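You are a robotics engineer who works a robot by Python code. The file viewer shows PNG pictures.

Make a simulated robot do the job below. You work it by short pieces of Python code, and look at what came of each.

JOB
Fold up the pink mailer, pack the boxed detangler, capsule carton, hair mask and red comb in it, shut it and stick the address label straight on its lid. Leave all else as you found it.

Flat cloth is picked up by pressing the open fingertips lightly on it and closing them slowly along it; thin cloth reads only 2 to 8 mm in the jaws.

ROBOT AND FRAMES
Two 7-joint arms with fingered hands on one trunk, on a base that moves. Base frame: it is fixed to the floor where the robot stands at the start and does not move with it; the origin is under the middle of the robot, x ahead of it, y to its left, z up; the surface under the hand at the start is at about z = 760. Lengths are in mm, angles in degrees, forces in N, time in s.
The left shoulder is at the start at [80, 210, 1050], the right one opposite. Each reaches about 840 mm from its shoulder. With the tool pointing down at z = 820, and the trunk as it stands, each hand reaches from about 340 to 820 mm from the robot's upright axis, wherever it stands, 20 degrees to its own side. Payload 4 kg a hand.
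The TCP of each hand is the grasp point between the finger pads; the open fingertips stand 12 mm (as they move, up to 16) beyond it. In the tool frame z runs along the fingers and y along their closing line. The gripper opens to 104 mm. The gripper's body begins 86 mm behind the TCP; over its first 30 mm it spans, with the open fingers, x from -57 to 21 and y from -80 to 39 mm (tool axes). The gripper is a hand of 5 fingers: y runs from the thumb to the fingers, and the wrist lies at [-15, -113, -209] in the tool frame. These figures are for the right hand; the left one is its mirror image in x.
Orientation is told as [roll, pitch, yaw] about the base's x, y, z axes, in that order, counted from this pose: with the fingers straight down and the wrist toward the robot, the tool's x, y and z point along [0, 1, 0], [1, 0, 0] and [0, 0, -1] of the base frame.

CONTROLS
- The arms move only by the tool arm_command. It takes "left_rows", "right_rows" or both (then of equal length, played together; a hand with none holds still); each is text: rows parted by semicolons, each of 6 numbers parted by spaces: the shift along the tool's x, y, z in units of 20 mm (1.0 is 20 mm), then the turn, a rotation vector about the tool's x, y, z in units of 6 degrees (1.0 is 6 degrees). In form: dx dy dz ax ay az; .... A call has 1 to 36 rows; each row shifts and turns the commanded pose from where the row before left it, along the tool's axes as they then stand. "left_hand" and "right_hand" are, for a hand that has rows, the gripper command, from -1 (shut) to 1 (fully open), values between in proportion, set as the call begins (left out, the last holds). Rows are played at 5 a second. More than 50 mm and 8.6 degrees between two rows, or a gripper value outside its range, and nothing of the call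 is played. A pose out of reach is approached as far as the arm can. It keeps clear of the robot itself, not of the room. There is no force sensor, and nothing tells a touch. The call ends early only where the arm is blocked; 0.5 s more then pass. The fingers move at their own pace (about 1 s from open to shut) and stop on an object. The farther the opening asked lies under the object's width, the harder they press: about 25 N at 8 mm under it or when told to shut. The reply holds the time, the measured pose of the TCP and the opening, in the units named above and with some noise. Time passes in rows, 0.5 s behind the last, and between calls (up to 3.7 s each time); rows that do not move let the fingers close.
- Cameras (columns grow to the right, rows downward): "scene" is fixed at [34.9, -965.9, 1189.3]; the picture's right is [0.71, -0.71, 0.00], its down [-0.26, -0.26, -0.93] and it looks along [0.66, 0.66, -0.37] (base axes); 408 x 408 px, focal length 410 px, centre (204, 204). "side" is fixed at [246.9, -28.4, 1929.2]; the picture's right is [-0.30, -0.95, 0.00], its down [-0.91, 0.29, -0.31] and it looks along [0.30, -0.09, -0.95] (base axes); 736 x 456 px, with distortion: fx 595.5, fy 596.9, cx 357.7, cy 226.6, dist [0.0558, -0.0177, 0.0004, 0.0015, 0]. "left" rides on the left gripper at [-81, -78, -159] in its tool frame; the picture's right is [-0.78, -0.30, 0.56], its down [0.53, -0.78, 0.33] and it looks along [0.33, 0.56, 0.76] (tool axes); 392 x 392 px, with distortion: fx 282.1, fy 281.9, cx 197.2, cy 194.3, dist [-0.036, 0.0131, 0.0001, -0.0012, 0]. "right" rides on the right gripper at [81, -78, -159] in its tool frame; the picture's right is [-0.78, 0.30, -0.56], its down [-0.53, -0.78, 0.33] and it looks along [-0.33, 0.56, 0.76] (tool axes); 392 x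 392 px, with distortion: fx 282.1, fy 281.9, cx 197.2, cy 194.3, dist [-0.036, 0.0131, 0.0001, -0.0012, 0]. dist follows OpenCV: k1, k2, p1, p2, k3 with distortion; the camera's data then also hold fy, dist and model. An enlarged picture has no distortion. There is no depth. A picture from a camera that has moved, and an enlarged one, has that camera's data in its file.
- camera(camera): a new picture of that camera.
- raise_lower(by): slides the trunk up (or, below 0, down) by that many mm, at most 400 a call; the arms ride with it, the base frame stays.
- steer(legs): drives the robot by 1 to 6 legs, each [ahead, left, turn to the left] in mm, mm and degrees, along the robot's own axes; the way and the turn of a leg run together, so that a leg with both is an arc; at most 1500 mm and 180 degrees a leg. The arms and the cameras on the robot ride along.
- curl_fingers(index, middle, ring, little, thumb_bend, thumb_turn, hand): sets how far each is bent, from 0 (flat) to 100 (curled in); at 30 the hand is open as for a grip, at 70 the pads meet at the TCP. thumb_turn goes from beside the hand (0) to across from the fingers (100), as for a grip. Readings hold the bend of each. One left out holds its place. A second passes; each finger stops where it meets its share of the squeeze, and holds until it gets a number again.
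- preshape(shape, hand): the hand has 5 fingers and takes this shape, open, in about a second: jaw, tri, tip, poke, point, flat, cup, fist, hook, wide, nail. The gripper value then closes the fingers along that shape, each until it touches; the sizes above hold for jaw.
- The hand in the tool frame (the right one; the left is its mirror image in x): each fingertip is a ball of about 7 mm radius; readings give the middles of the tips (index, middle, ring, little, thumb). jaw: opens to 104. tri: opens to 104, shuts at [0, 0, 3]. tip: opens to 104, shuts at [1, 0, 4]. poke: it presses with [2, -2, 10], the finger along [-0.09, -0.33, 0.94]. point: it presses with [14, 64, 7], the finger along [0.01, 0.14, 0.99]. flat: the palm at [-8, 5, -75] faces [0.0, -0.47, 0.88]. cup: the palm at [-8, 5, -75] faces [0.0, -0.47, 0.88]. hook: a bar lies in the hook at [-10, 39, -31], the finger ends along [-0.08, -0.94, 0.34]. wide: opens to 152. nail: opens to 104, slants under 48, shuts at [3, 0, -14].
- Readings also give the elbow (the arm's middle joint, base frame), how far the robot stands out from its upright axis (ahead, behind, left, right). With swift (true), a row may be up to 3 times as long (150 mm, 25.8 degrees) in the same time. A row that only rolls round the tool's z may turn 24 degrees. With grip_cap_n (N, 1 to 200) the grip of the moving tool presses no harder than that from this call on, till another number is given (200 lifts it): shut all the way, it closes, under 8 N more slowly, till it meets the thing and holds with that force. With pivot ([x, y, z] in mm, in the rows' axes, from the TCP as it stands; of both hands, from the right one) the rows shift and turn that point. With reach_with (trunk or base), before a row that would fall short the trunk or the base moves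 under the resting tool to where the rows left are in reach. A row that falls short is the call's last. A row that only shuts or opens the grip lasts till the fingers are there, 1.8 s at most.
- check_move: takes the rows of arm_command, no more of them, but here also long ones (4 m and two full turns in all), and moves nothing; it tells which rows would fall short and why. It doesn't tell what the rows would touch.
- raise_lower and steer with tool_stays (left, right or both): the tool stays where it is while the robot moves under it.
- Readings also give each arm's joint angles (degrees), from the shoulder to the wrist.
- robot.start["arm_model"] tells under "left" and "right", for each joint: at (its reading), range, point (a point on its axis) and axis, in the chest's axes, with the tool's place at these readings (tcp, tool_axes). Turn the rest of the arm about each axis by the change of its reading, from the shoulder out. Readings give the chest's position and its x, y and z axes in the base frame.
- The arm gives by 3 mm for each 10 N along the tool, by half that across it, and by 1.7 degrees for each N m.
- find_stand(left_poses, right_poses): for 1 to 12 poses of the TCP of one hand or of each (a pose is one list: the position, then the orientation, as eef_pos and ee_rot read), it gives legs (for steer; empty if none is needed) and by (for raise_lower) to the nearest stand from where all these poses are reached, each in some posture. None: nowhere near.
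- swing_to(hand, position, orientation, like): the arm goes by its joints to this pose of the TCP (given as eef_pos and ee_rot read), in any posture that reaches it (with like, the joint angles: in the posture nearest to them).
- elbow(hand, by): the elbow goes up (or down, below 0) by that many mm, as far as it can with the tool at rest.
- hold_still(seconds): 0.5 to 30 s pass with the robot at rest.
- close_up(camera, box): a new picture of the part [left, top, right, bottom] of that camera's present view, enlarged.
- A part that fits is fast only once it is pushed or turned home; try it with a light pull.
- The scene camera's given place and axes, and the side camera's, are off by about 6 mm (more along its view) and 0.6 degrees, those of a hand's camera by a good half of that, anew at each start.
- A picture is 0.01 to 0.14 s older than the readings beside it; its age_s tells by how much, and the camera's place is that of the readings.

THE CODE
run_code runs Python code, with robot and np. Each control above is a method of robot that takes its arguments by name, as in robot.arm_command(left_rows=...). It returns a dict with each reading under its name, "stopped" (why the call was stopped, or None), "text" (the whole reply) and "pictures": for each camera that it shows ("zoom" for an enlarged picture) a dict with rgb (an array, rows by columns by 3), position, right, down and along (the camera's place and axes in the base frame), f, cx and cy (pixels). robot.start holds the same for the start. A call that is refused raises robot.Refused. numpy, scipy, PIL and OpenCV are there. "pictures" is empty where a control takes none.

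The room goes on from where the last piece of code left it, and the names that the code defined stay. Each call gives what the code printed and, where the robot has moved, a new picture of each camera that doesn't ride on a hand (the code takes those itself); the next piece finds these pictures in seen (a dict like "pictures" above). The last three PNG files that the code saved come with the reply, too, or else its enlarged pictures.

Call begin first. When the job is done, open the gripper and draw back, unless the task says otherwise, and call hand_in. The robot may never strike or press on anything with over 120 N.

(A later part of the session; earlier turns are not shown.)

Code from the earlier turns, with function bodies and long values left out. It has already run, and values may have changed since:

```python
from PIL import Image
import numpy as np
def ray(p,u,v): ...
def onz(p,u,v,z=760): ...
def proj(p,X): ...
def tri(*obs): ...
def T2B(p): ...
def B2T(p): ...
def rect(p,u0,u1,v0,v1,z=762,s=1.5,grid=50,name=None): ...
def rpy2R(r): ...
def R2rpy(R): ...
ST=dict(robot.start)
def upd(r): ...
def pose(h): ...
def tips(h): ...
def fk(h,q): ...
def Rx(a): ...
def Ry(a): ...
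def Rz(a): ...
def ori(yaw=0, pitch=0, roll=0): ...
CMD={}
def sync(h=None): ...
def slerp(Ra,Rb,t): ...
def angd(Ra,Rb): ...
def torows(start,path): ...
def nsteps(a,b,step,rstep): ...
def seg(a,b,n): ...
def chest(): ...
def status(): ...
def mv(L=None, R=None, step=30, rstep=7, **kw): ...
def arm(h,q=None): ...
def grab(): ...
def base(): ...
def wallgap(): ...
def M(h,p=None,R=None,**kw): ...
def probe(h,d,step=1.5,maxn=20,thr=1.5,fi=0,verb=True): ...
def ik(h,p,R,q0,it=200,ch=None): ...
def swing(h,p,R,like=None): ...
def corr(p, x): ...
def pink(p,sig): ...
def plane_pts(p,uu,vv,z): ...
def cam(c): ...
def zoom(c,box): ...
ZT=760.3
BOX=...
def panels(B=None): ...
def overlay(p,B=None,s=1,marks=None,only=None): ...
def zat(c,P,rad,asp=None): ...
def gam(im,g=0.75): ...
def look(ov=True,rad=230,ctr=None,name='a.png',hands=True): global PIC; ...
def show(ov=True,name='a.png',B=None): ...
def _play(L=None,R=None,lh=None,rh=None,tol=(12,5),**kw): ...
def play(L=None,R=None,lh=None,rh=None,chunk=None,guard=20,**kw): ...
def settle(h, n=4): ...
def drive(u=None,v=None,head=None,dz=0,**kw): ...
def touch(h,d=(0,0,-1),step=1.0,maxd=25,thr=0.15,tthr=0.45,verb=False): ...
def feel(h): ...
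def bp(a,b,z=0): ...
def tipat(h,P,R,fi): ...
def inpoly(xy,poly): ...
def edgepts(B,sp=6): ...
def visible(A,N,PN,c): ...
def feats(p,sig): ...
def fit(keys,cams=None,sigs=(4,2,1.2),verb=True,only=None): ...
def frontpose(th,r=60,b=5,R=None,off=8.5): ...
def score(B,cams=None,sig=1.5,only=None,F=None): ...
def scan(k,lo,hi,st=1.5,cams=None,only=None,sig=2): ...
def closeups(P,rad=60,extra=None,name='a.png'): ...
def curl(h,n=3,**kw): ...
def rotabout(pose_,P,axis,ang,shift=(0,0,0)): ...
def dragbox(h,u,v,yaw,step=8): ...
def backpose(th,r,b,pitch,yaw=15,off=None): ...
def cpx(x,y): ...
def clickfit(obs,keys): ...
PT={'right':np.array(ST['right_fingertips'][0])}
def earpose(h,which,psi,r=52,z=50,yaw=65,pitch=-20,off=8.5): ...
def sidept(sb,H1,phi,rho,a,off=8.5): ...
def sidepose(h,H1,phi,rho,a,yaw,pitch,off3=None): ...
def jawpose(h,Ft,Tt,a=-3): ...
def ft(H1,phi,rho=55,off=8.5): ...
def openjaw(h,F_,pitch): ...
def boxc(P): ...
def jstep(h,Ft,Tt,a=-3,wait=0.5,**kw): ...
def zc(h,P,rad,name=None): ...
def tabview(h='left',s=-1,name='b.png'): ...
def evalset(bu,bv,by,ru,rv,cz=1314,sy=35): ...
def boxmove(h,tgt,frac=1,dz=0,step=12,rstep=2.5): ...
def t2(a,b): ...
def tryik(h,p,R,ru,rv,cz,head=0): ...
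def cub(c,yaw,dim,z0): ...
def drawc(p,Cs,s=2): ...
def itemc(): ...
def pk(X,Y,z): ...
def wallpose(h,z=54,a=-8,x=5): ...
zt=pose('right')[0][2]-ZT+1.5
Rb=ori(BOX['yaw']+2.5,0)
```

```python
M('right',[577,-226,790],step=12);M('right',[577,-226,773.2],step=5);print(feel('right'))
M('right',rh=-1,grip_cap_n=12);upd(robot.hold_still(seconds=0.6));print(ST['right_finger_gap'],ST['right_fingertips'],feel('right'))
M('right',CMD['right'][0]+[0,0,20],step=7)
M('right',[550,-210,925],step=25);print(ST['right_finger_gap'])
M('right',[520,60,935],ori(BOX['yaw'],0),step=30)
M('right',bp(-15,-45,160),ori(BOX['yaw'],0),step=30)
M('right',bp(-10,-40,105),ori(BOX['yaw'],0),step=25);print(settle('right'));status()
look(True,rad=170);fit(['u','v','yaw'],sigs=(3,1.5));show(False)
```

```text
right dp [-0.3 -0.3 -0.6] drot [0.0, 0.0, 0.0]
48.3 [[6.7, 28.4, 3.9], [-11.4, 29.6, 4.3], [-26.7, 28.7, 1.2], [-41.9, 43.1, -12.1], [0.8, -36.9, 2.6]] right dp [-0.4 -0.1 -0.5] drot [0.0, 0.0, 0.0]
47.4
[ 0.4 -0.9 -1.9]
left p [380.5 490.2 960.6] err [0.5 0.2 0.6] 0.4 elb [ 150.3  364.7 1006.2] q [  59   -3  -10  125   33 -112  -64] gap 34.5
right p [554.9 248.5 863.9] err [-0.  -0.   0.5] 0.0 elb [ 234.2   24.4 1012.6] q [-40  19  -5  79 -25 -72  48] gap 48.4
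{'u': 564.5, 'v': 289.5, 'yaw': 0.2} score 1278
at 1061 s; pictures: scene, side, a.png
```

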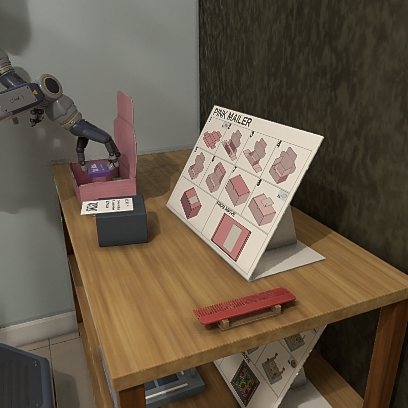

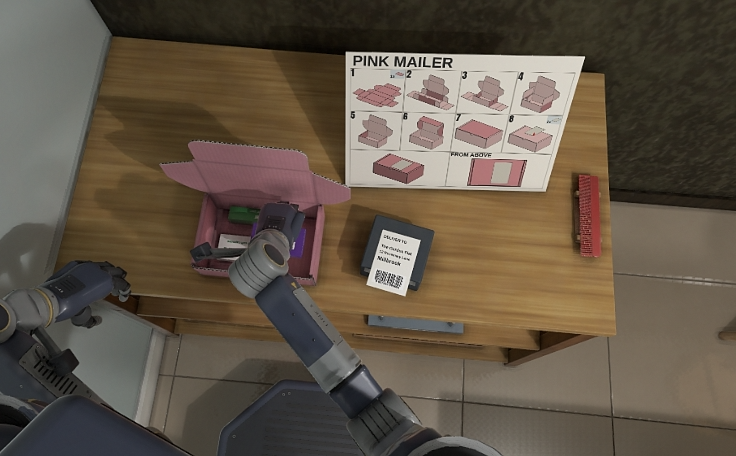

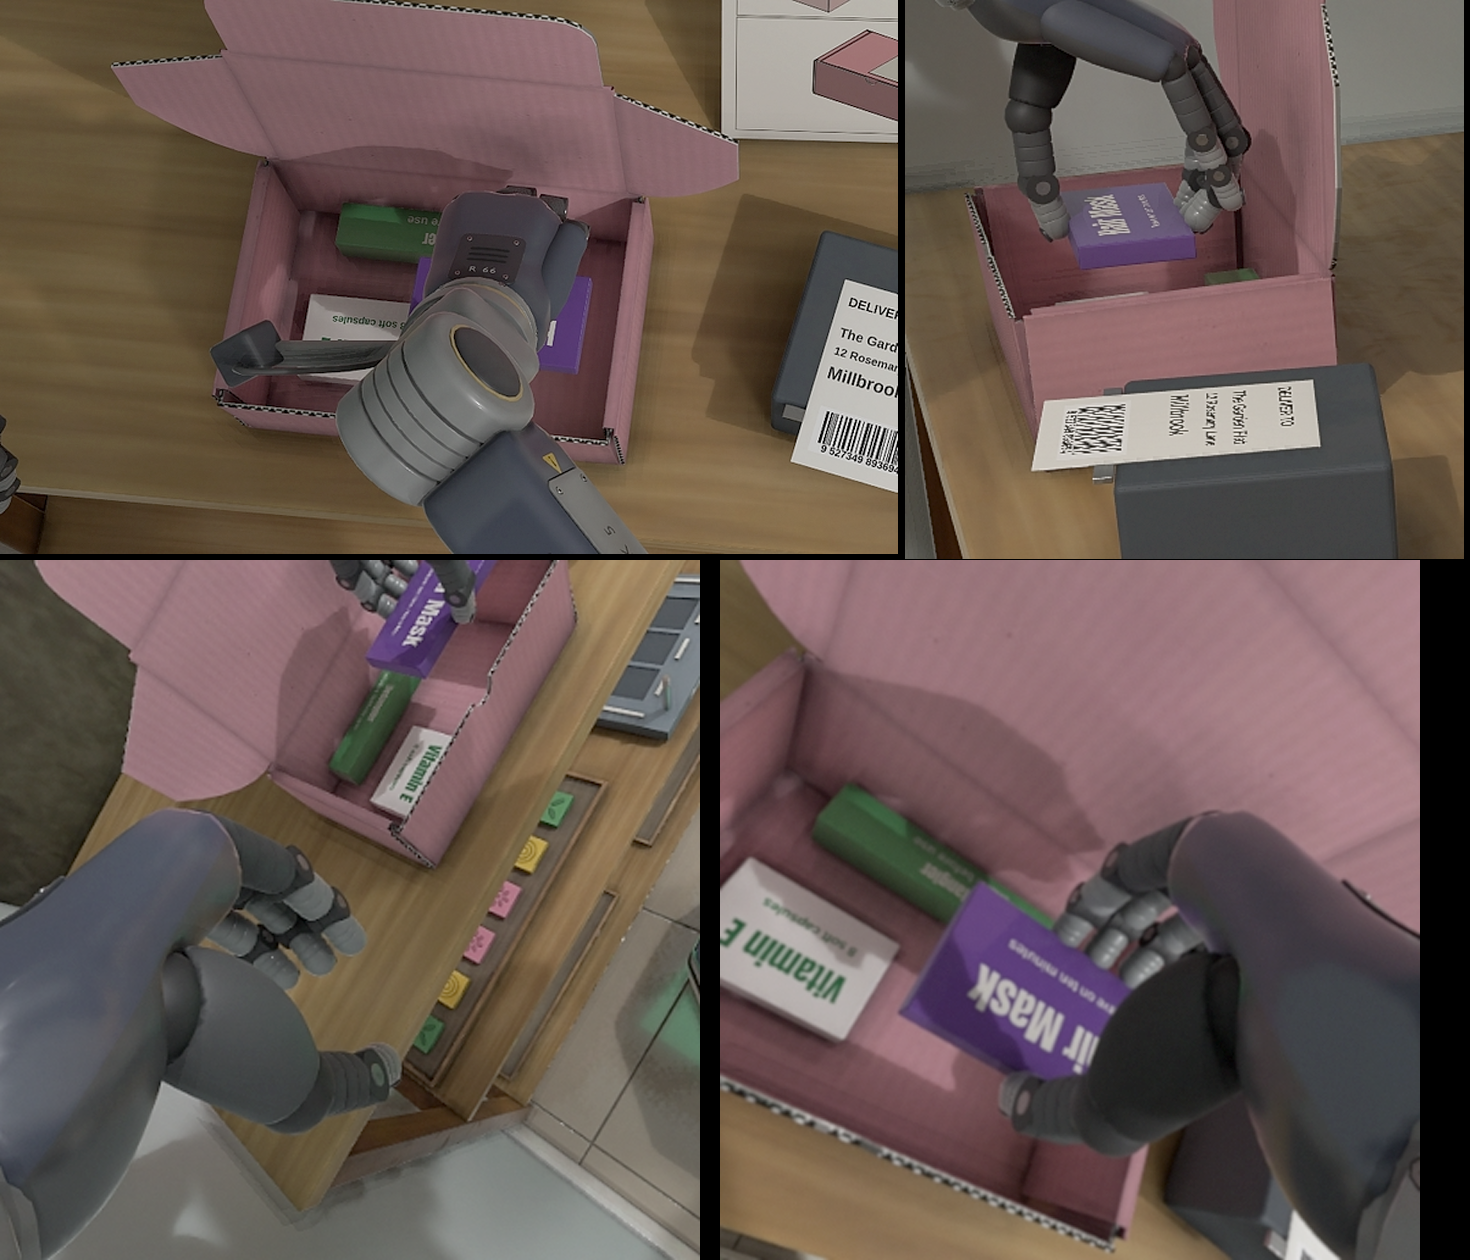

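```python
zt=pose('right')[0][2]-ZT+0.5
C_=np.array([pk(*x,zt) for x in [(978,882),(908,1003),(590,279),(579,364)]]);print(boxc(pose('right')[0]),C_,C_.mean(0))
off=C_.mean(0)[:2]-boxc(pose('right')[0])[:2];print(off)
tb=-42.5-off[1];print(tb)
Rb=ori(BOX['yaw'],0)
M('right',bp(-10,tb,45),Rb,step=20);print(feel('right'))
M('right',bp(-10,tb,27),Rb,step=6);print(feel('right'))
closeups(bp(0,0,20),100,['right','left'])
```

```text
[ -9.7 -41.  103.6] [[ 12.5   8.8 104.1]
 [-38.9   9.8 104.1]
 [ 10.3 -92.9 104.1]
 [-40.5 -93.1 104.1]] [-14.1 -41.9 104.1]
[-4.4 -0.8]
-41.65710470634156
right dp [0.8 1.1 0.3] drot [0.1, 0.0, -0.2]
right dp [-1.5  1.2  1.2] drot [0.1, 0.0, -0.2]
at 1063 s; pictures: scene, side
```

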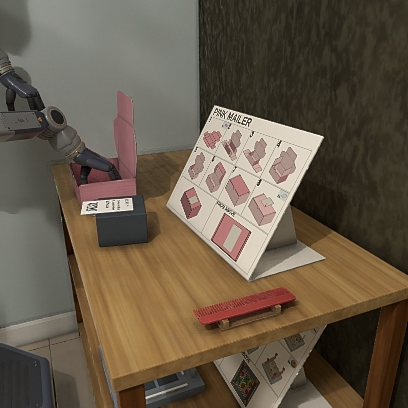

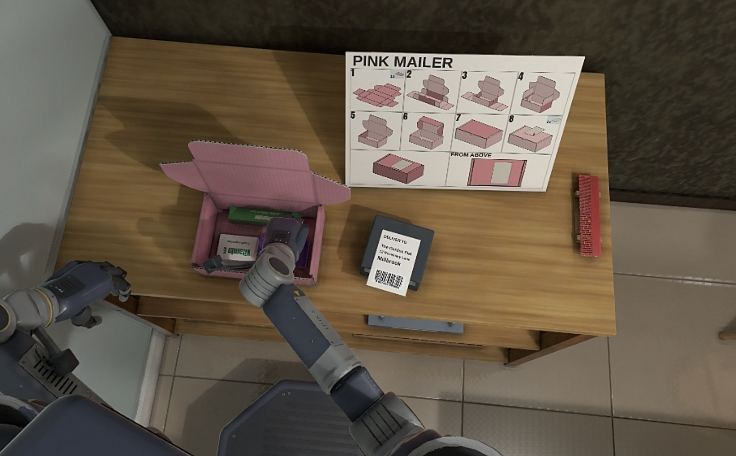

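```python
M('right',bp(-10,tb-1,16.3),Rb,step=3);print(feel('right'))
M('right',rh=0.14);upd(robot.hold_still(seconds=0.6));print(ST['right_finger_gap'])
M('right',bp(-10,tb,40),Rb,step=8);M('right',bp(-12,-35,125),Rb,step=25)
M('right',[480,-20,950],ori(20,0),step=30)
look(True,rad=170);fit(['u','v','yaw'],sigs=(3,1.5));show(False)
```

```text
right dp [-1.2  0.5 -0.3] drot [0.2, -0.2, -0.2]
58.6
{'u': 567.0, 'v': 288.4, 'yaw': 1.1} score 1156
at 1071 s; pictures: scene, side, a.png
```

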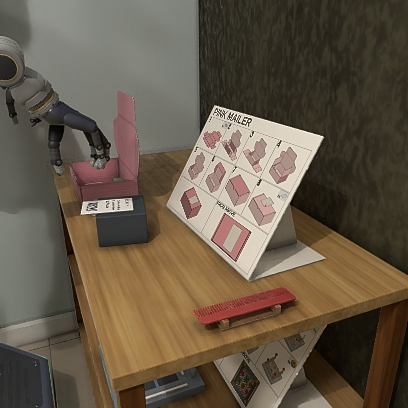

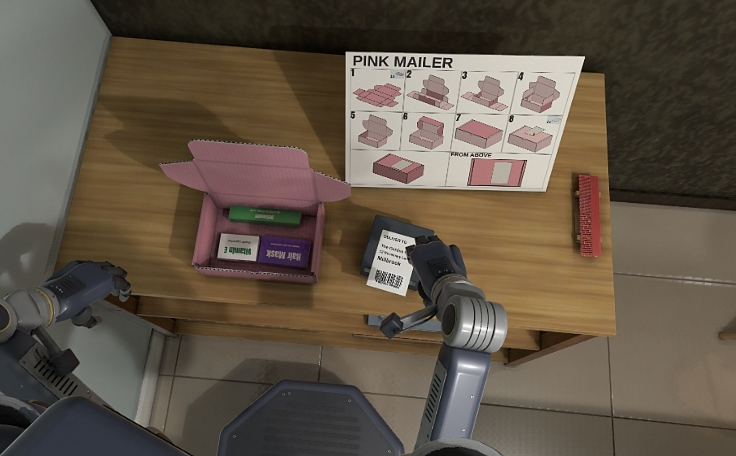

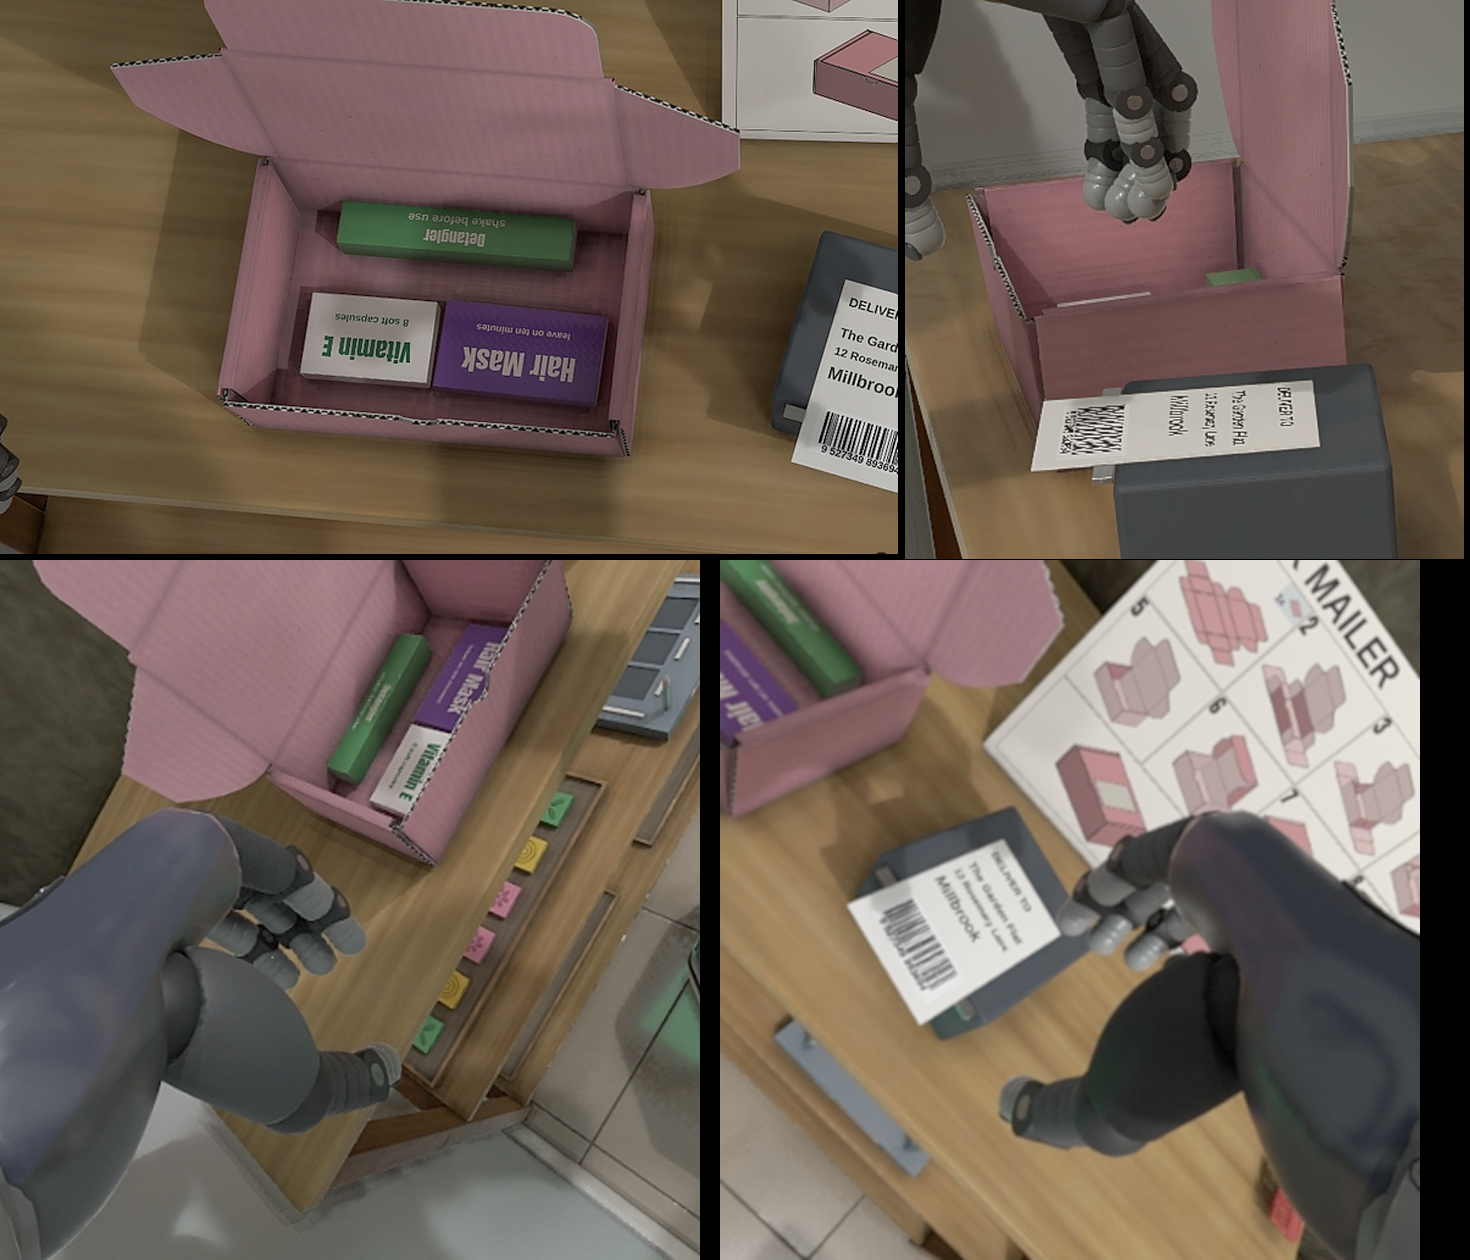

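```python
print([pk(*x,16) for x in [(446,301),(608,317),(597,402),(434,386)]],[pk(*x,18) for x in [(312,293),(438,301),(429,379),(301,371)]])
M('left',[390,390,970],ori(-15,-5),step=30)
M('right',[480,-60,980],ori(10,0),step=30)
drive(115,-120,38)
M('right',[640,-300,920],ori(75,0),step=30,rh=0.2)
M('right',[687,-367,835],ori(90,0),step=20);print(settle('right'));status()
Image.fromarray(drawc(cam('right'),itemc()[3:4],2.2)).save('b.png')
closeups(np.array([690,-365,800.]),90,name='c.png')
```

```text
[array([12.5,  5.8, 16. ]), array([ 10.6, -95.2,  16. ]), array([-43.6, -94.3,  16. ]), array([-42. ,   5.8,  16. ])] [array([10.1, 88.6, 18. ]), array([11.5, 10.3, 18. ]), array([-38.4,   9.1,  18. ]), array([-39.9,  87.5,  18. ])]
base (array([ 115.9, -120.9,    0. ]), 38.2) chest z 1303.4 wallgap 445
[0.6 0.7 1.3]
left p [221.8 228.  971.5] err [0.5 0.  0.9] 0.1 elb [  24.8  -30.2 1029.9] q [ 46 -21 -25 138  11 -93 -37] gap 34.5
right p [ 687.6 -366.1  836.3] err [-0.1  0.1  0. ] 0.0 elb [ 453.9 -313.6 1048.3] q [  68   37    6   49   28 -105 -120] gap 61.5
at 1085 s; pictures: scene, side, b.png, c.png
```

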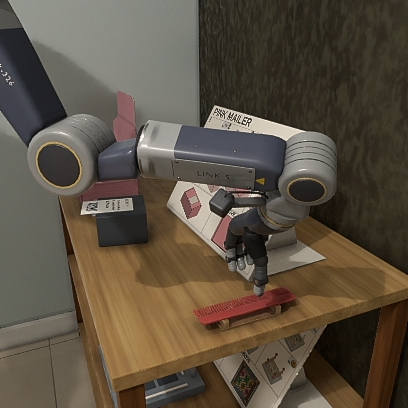

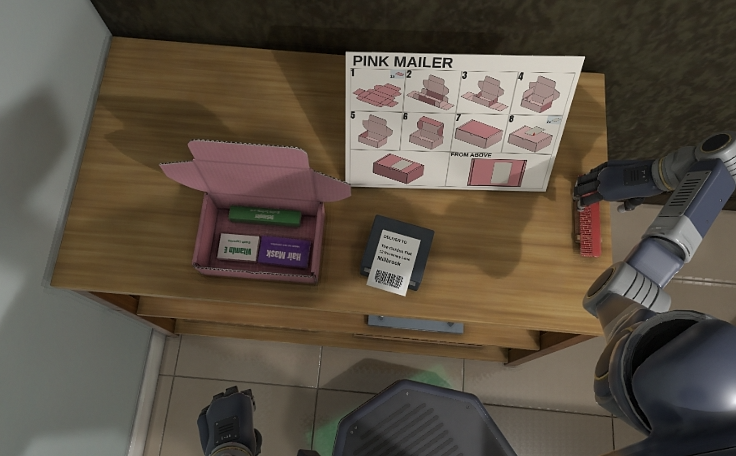

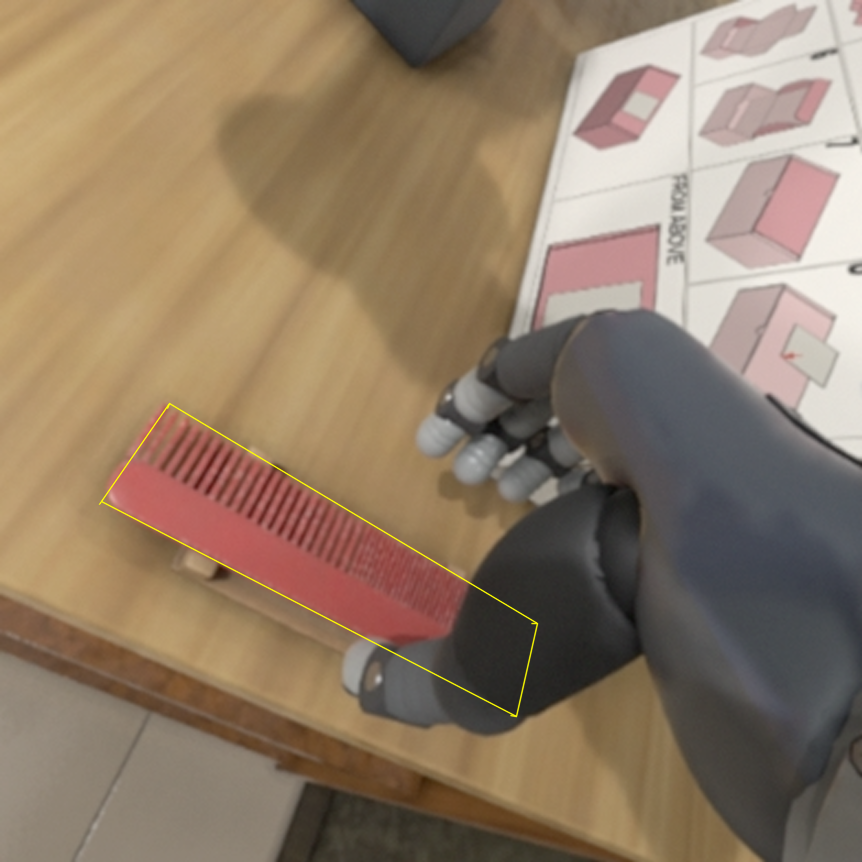

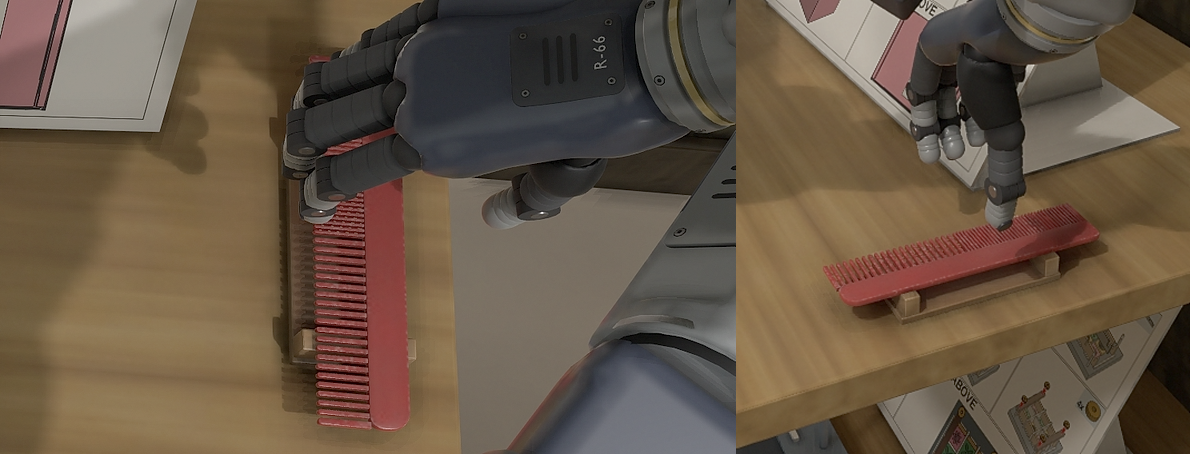

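```python
M('right',[686,-366.5,800],step=12);print(settle('right'));M('right',[686,-366.5,783.7],step=5);print(feel('right'),tips('right'))
M('right',rh=-1,grip_cap_n=9);upd(robot.hold_still(seconds=0.8));print(ST['right_finger_gap'],ST['right_fingertips'],feel('right'))
closeups(np.array([690,-365,790.]),90,['right'],name='b.png')
M('right',CMD['right'][0]+[0,0,16],step=4);print(ST['right_finger_gap'])
closeups(np.array([690,-365,800.]),90,['right'],name='c.png')
```

```text
[-0.2 -1.  -0.5]
right dp [-0.4  0.5  0.3] drot [0.1, -0.2, 0.1] [[ 679.4 -328.1  779.9]
 [ 696.3 -327.8  779.1]
 [ 713.3 -327.2  784. ]
 [ 728.9 -322.5  796.3]
 [ 685.8 -404.8  781. ]]
33.3 [[6.6, 24.5, 3.9], [-11.6, 22.8, 4.1], [-27.5, 21.4, 0.6], [-42.7, 19.6, -12.0], [0.5, -27.7, 3.5]] right dp [-0.2  0.5  0.5] drot [0.2, -0.2, 0.0]
33.8
at 1093 s; pictures: scene, side, b.png, c.png
```

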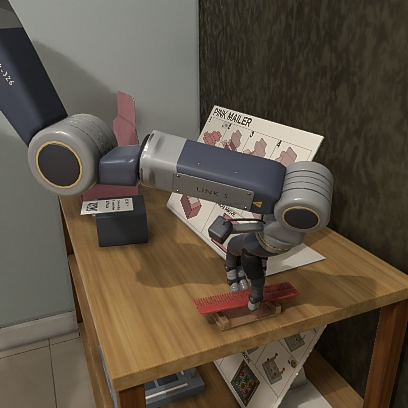

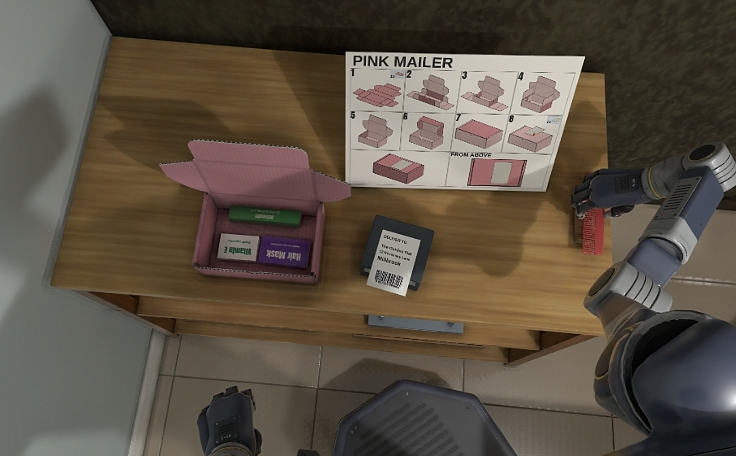

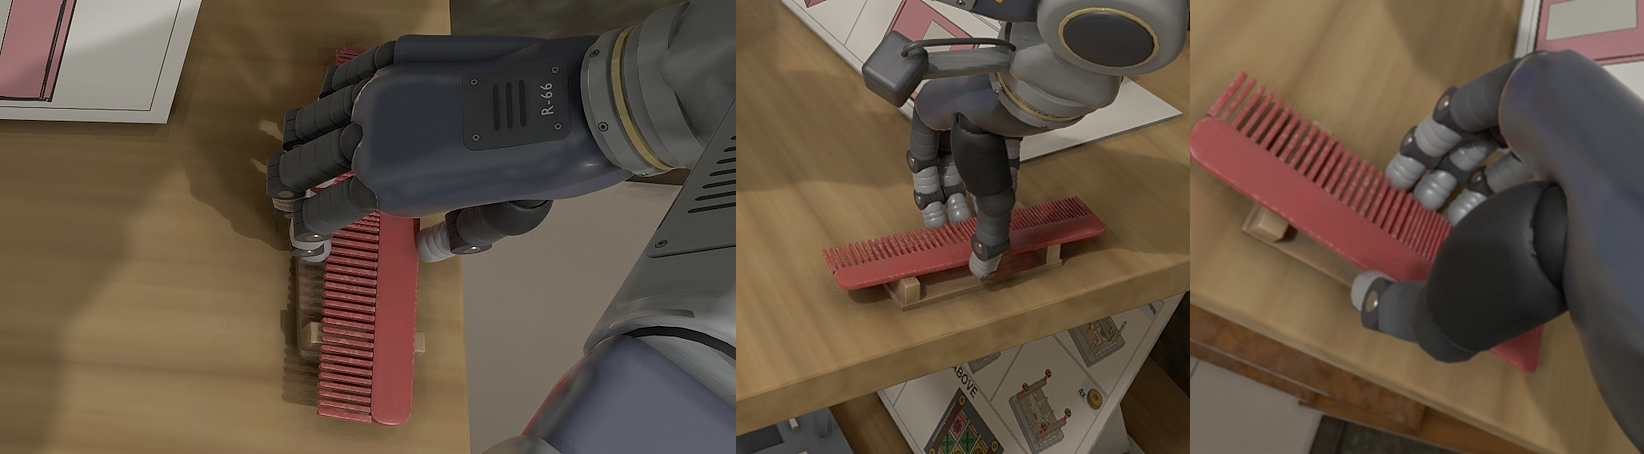

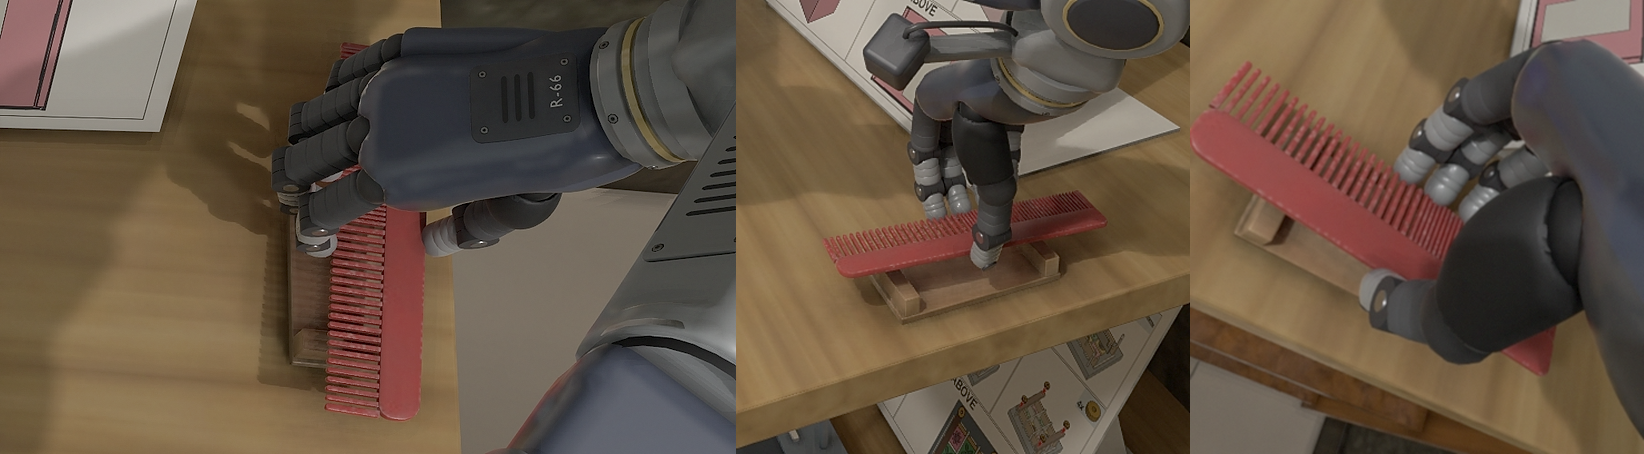

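```python
M('right',[670,-330,860],step=15)
M('right',[580,-120,925],ori(45,0),step=20,rstep=5);print(ST['right_finger_gap']);status()
drive(95,20,None)
print(ST['right_finger_gap'])
r=upd(robot.steer(legs=[[0,0,-38]],tool_stays='right'));print(r['stopped']);sync();status()
drive(90,180,0,tool_stays='right');status()
```

```text
32.2
left p [222.  228.3 971.5] err [0.7 0.4 0.9] 0.0 elb [  24.8  -30.2 1029.9] q [ 46 -21 -25 138  11 -93 -36] gap 34.5
right p [ 576.9 -119.   927.5] err [-3.1  1.   2.5] 0.6 elb [ 234.5 -239.2 1013. ] q [ 37 -10  -4 121  22 -81 -37] gap 32.2
base (array([89.8, 20.2,  0. ]), 38.8) chest z 1302.9 wallgap 302
32.2
None
left p [390.1 229.1 970.4] err [0. 0. 0.] 0.0 elb [  75.8  144.3 1030.1] q [ 46 -21 -25 138  11 -93 -37] gap 34.5
right p [553.6  21.6 927. ] err [0. 0. 0.] 0.0 elb [ 241.8 -203.2 1012.1] q [  5  17 -30  96  20 -75 -16] gap 32.9
base (array([ 90.3, 177.8,   0. ]), 0.6999999999999993) chest z 1304.7 wallgap 224
left p [388.8 384.1 970.8] err [0. 0. 0.] 0.0 elb [  74.5  301.6 1029.1] q [ 46 -21 -25 138  11 -93 -37] gap 34.5
right p [554.4  20.5 926.2] err [0. 0. 0.] 0.0 elb [ 210.6  -54.2 1008.6] q [ 24  12 -19 100  31 -85 -44] gap 33.2
at 1109 s; pictures: scene, side
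```

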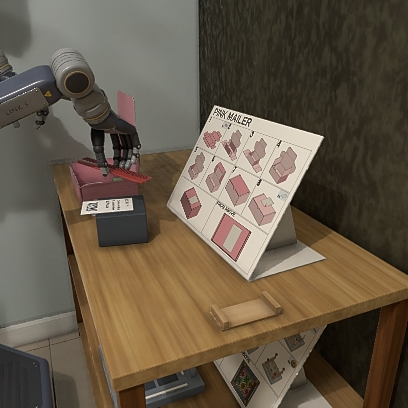

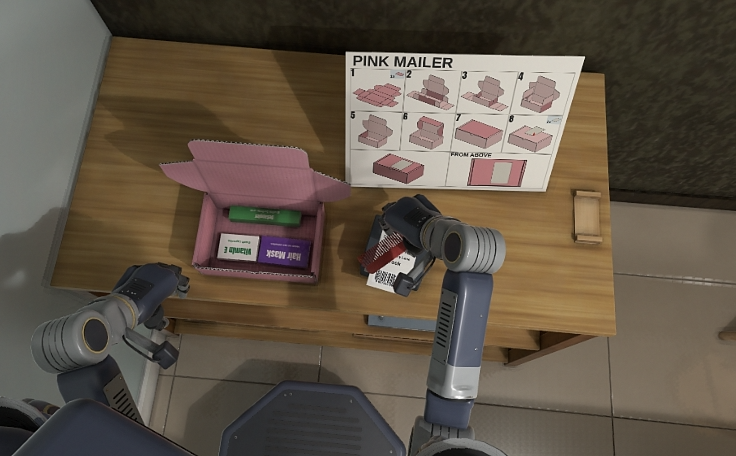

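```python
M('left',[380,490,960],ori(-30,-5),step=30)
Rb=ori(BOX['yaw'],0)
M('right',[535,130,925],Rb,step=20,rstep=5)
M('right',bp(-12,0,150),Rb,step=20)
M('right',bp(-5,4,105),Rb,step=15);print(settle('right'));status()
look(True,rad=170);fit(['u','v','yaw'],sigs=(3,1.5));show(False)
```

```text
[0.2 0.6 1.9]
left p [379.3 490.6 960.6] err [-0.7  0.6  0.6] 0.2 elb [ 148.5  360.9 1005.9] q [  56   -2   -6  124   34 -112  -65] gap 34.5
right p [562.2 292.9 867.4] err [0.1 0.1 0.2] 0.0 elb [ 301.9   14.3 1037.9] q [-24  31 -38  69 -14 -75  62] gap 32.5
{'u': 567.3, 'v': 288.8, 'yaw': 1.1} score 1196
at 1118 s; pictures: scene, side, a.png
```

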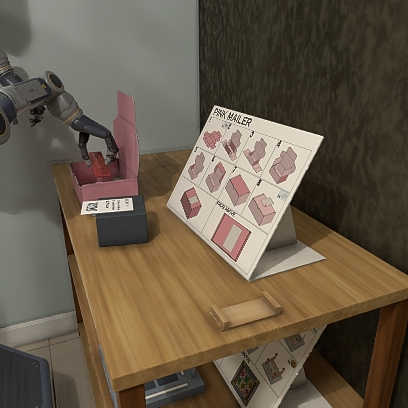

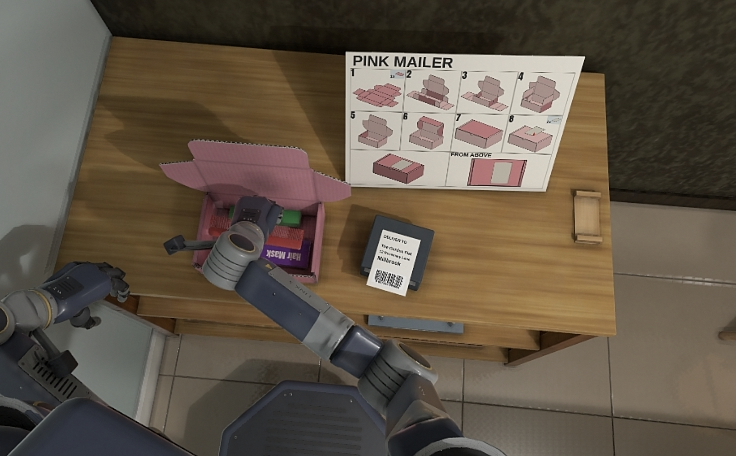

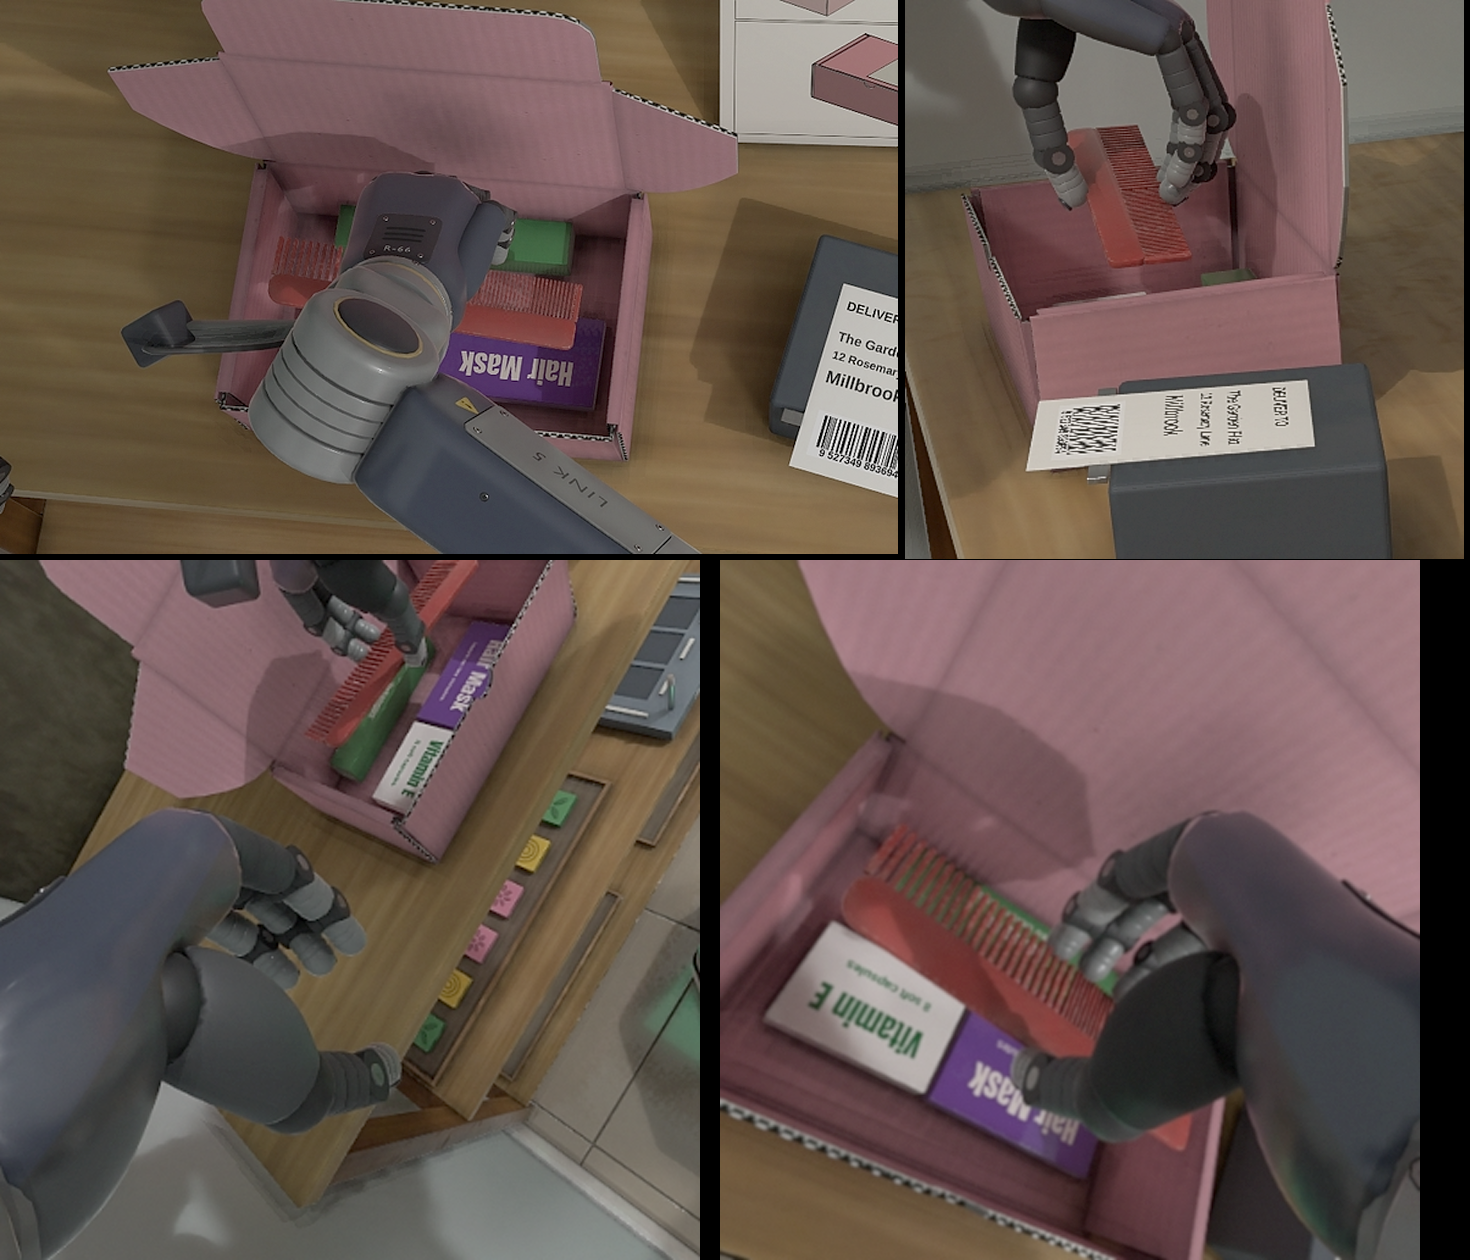

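```python
def tk(*xs):
    o=[]
    for x in xs:
        c,u,v=cpx(*x);o.append((PIC[c],u,v))
    X,e=tri(*o);return np.round(boxc(B2T(X)),1),e
A_=tk((279,236),(903,824),(306,735),(1137,124));B_=tk((582,285),(1190,258));C_=tk((574,349),(1110,266));print(A_,B_,C_,boxc(pose('right')[0]))
```

```text
(array([ 16.9,  86.9, 113. ]), [0.7, 1.1, 1.5, 0.8]) (array([  8.8, -87.1,  89.6]), [0.3, 0.3]) (array([-30.1, -87. ,  90.7]), [0.0, 0.0]) [ -5.1   4.2 107.1]
at 1118 s; pictures: none, as the robot has not moved
```

```python
Rb=ori(BOX['yaw']+2.5,0,-7)
M('right',bp(-7,4,70),Rb,step=12,rstep=3)
M('right',bp(-7,4,42),Rb,step=10);print(feel('right'))
M('right',bp(-7,4,30.5),Rb,step=4);print(feel('right'),[np.round(boxc(t)) for t in tips('right')])
M('right',rh=-0.05);upd(robot.hold_still(seconds=0.8));print(ST['right_finger_gap'])
M('right',bp(-7,4,50),Rb,step=7);M('right',bp(-12,0,125),ori(BOX['yaw'],0),step=25)
M('right',[480,0,960],ori(20,0),step=30)
look(True,rad=170);fit(['u','v','yaw'],sigs=(3,1.5));fit(['F','B','lid','tuck','lidL','lidR'],sigs=(2,1.2));show(False)
```

```text
right dp [ 0.   0.2 -0.1] drot [0.11, -0.19, -0.12]
right dp [ 1.6 -0.5  0.4] drot [0.11, -0.19, -0.12] [array([18., 10., 26.]), array([18., -6., 29.]), array([ 14., -24.,  34.]), array([ 16., -37.,  48.]), array([-32.,   2.,  28.])]
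49.3
{'u': 567.1, 'v': 288.7, 'yaw': 1.1} score 1195
{'F': 87.6, 'B': 87.9, 'lid': -0.6, 'tuck': 1.1, 'lidL': 1.2, 'lidR': 10.3} score 1115
at 1130 s; pictures: scene, side, a.png
```

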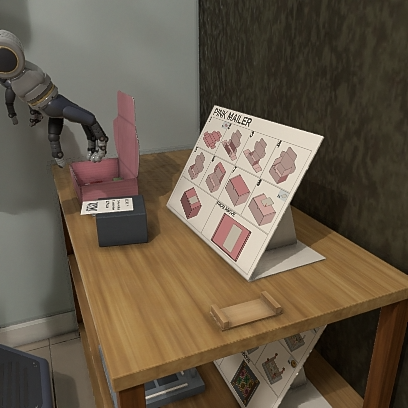

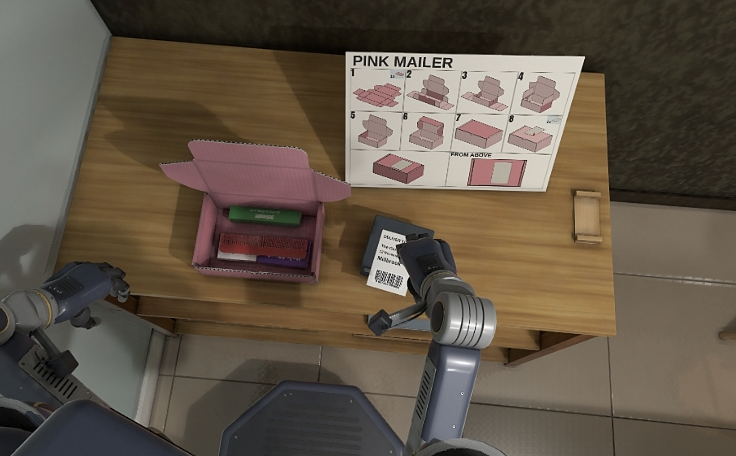

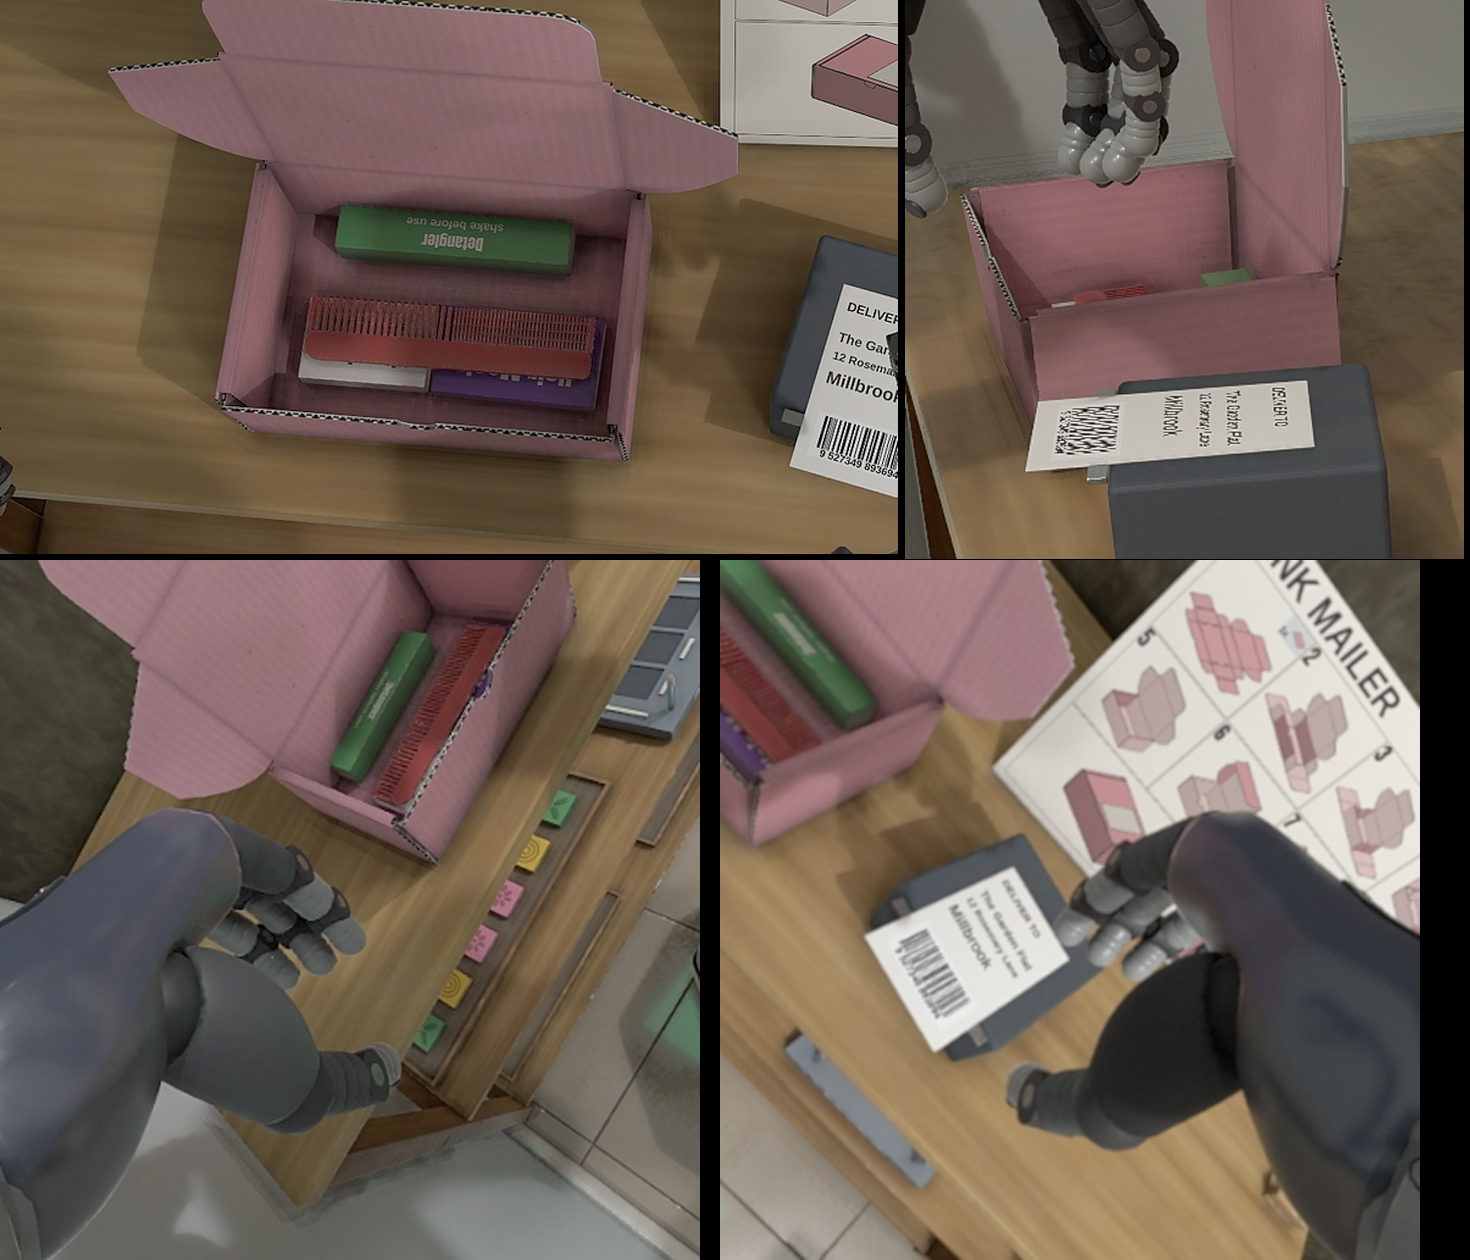

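```python
def hinge():
    B=np.radians(BOX['B']);return np.array([72.5+78.5*np.cos(B),1.3+78.5*np.sin(B)])
def lam(): return 180-BOX['B']-BOX['lid']
def setlam(l): BOX['lid']=180-BOX['B']-l
E_=lambda l:np.array([-np.cos(np.radians(l)),np.sin(np.radians(l))])
NI=lambda l:np.array([-np.sin(np.radians(l)),-np.cos(np.radians(l))])
FD=np.array([0,np.cos(np.radians(32)),np.sin(np.radians(32))])
def rodtop(h,l,th,b=-20,yaw=25,pitch=15,beyond=18,lift=0):
    q=hinge()+139*E_(l)+72*E_(l-th);R=ori(BOX['yaw']+yaw,pitch);f=R@FD
    n=np.cross(f,Rz(BOX['yaw'])@[0,1,0]);n/=np.linalg.norm(n);n*=np.sign(n[2])
    return tipat(h,bp(q[0],b,q[1])+beyond*f+(8.5+lift)*n,R,PT[h])
def rodflap(h,l,psi,toe=14,pitch=8,s=85,beyond=20,gap=0):
    sb=1 if h=='left' else -1;t=np.radians(psi)
    q=hinge()+s*E_(l)+69.5*np.sin(t)*NI(l);b=104.5+69.5*np.cos(t)+1.5*np.sin(t)+8+gap
    R=ori(BOX['yaw']-sb*toe,pitch)
    return tipat(h,bp(q[0],sb*b,q[1])+beyond*(R@FD),R,PT[h])
print(hinge(),lam())
for ru,rv,cz in [(60,235,1400),(60,235,1305),(40,235,1350)]:
    print(ru,rv,cz)
    for n,h,ps in [('t0','right',rodtop('right',93,0)),('t1','right',rodtop('right',34,15)),('r0','right',rodflap('right',65,0)),('r1','right',rodflap('right',55,92,8)),('l0','left',rodflap('left',65,0)),('l1','left',rodflap('left',55,92,8))]:
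        q,e=tryik(h,ps[0],ps[1],ru,rv,cz);P=np.array([ru,rv,cz])+fk(h,np.array(q,float))[2]
        print('  ',n,q,e,np.round(P[3]),np.round(P[5]))
```

```text
[75.4 79.7] 92.73330390614964
60 235 1400
   t0 [-41, 14, 26, 87, 6, -49, -15] 0.1 [ 175.   69. 1105.] [ 458.  141. 1175.]
   t1 [-27, -21, -9, 96, -23, -24, 24] 0.3 [  28.  -33. 1128.] [ 267.  140. 1071.]
   r0 [-33, -2, 33, 80, 19, -36, -25] 0.0 [ 110.   21. 1101.] [ 408.   20. 1061.]
   r1 [-31, -11, 5, 79, -26, -27, 37] 0.0 [  72.  -11. 1110.] [ 330.  113. 1017.]
   l0 [43, 0, -23, 79, 34, -45, -51] 0.0 [ 120.  440. 1100.] [ 400.  542. 1062.]
   l1 [31, -16, -19, 82, 23, -26, -39] 0.2 [  49.  400. 1117.] [ 328.  454. 1018.]
60 235 1305
   t0 [-40, 22, 25, 98, 2, -67, -14] 0.0 [ 207.   95. 1021.] [ 458.  144. 1178.]
   t1 [-39, -22, -2, 114, -18, -43, 22] 0.0 [  37.  -56. 1035.] [ 264.  139. 1066.]
   r0 [-33, -1, 33, 98, 14, -54, -18] 0.0 [ 114.   24. 1006.] [ 409.   24. 1064.]
   r1 [-38, -14, 10, 99, -17, -44, 28] 0.0 [  64.  -27. 1019.] [ 329.  115. 1014.]
   l0 [44, 1, -23, 96, 27, -60, -39] 0.0 [ 124.  443. 1005.] [ 400.  549. 1061.]
   l1 [36, -21, -23, 102, 13, -42, -31] 0.1 [  33.  380. 1031.] [ 325.  452. 1013.]
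40 235 1350
   t0 [-39, 21, 27, 89, 4, -58, -17] 0.0 [ 184.   91. 1064.] [ 459.  139. 1174.]
   t1 [-37, -19, 0, 104, -16, -35, 20] 0.0 [  26.  -44. 1074.] [ 266.  137. 1067.]
   r0 [-33, 2, 34, 87, 15, -46, -24] 0.0 [ 108.   33. 1050.] [ 408.   27. 1064.]
   r1 [-38, -10, 12, 87, -17, -36, 28] 0.0 [  60.  -14. 1059.] [ 327.  115. 1012.]
   l0 [43, 4, -25, 85, 29, -51, -41] 0.0 [ 115.  455. 1049.] [ 401.  547. 1062.]
   l1 [36, -16, -24, 91, 15, -35, -31] 0.1 [  33.  394. 1066.] [ 323.  454. 1016.]
at 1130 s; pictures: none, as the robot has not moved
```

```python
M('left',[380,440,980],ori(-15,0),step=30)
swing('right',[430,20,1000],ori(20,5),like=[-35,5,30,110,5,-75,-15])
drive(60,235,0,dz=30)
upd(robot.preshape(shape='point',hand='right'));upd(robot.preshape(shape='point',hand='left'))
curl('right',n=4,index=0);curl('left',n=4,index=0)
for h in PT: PT[h]=np.array(ST[h+'_fingertips'][0])
ps=rodtop('right',92.7,1,lift=22)
M('right',ps[0]+[-70,-20,10],ps[1],step=30);M('right',*ps,step=20);print(settle('right'));status()
look(True,rad=240,ctr=bp(20,0,160));show()
```

```text
swing None []
base (array([ 59.3, 233.9,   0. ]), -0.40000000000000213) chest z 1332.5 wallgap 108
right [1.0, 100.0, 100.0, 100.0, 99.0, 87.0] [[12.3, 94.6, -23.3], [-10.2, -6.8, -57.3], [-25.3, -9.8, -62.6], [-36.9, -10.2, -66.6], [17.1, 31.2, -27.7]]
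left [0.0, 100.0, 100.0, 100.0, 99.0, 87.0] [[-12.2, 95.2, -25.1], [10.4, -7.3, -56.7], [25.1, -9.9, -62.7], [37.1, -9.9, -66.6], [-17.8, 31.1, -25.9]]
[-0.7  2.5 -0.6]
left p [ 353.1  496.9 1009.3] err [-1.3  2.5  0.8] 0.1 elb [  71.9  359.  1054.2] q [ 56 -17 -11 137  29 -99 -51] gap 50.5
right p [ 603.7  231.7 1025.4] err [-0.3 -0.1  0.4] 0.0 elb [ 202.5  104.2 1052.1] q [-46  23  32  96   1 -65 -16] gap 50.4
at 1152 s; pictures: scene, side, a.png
```

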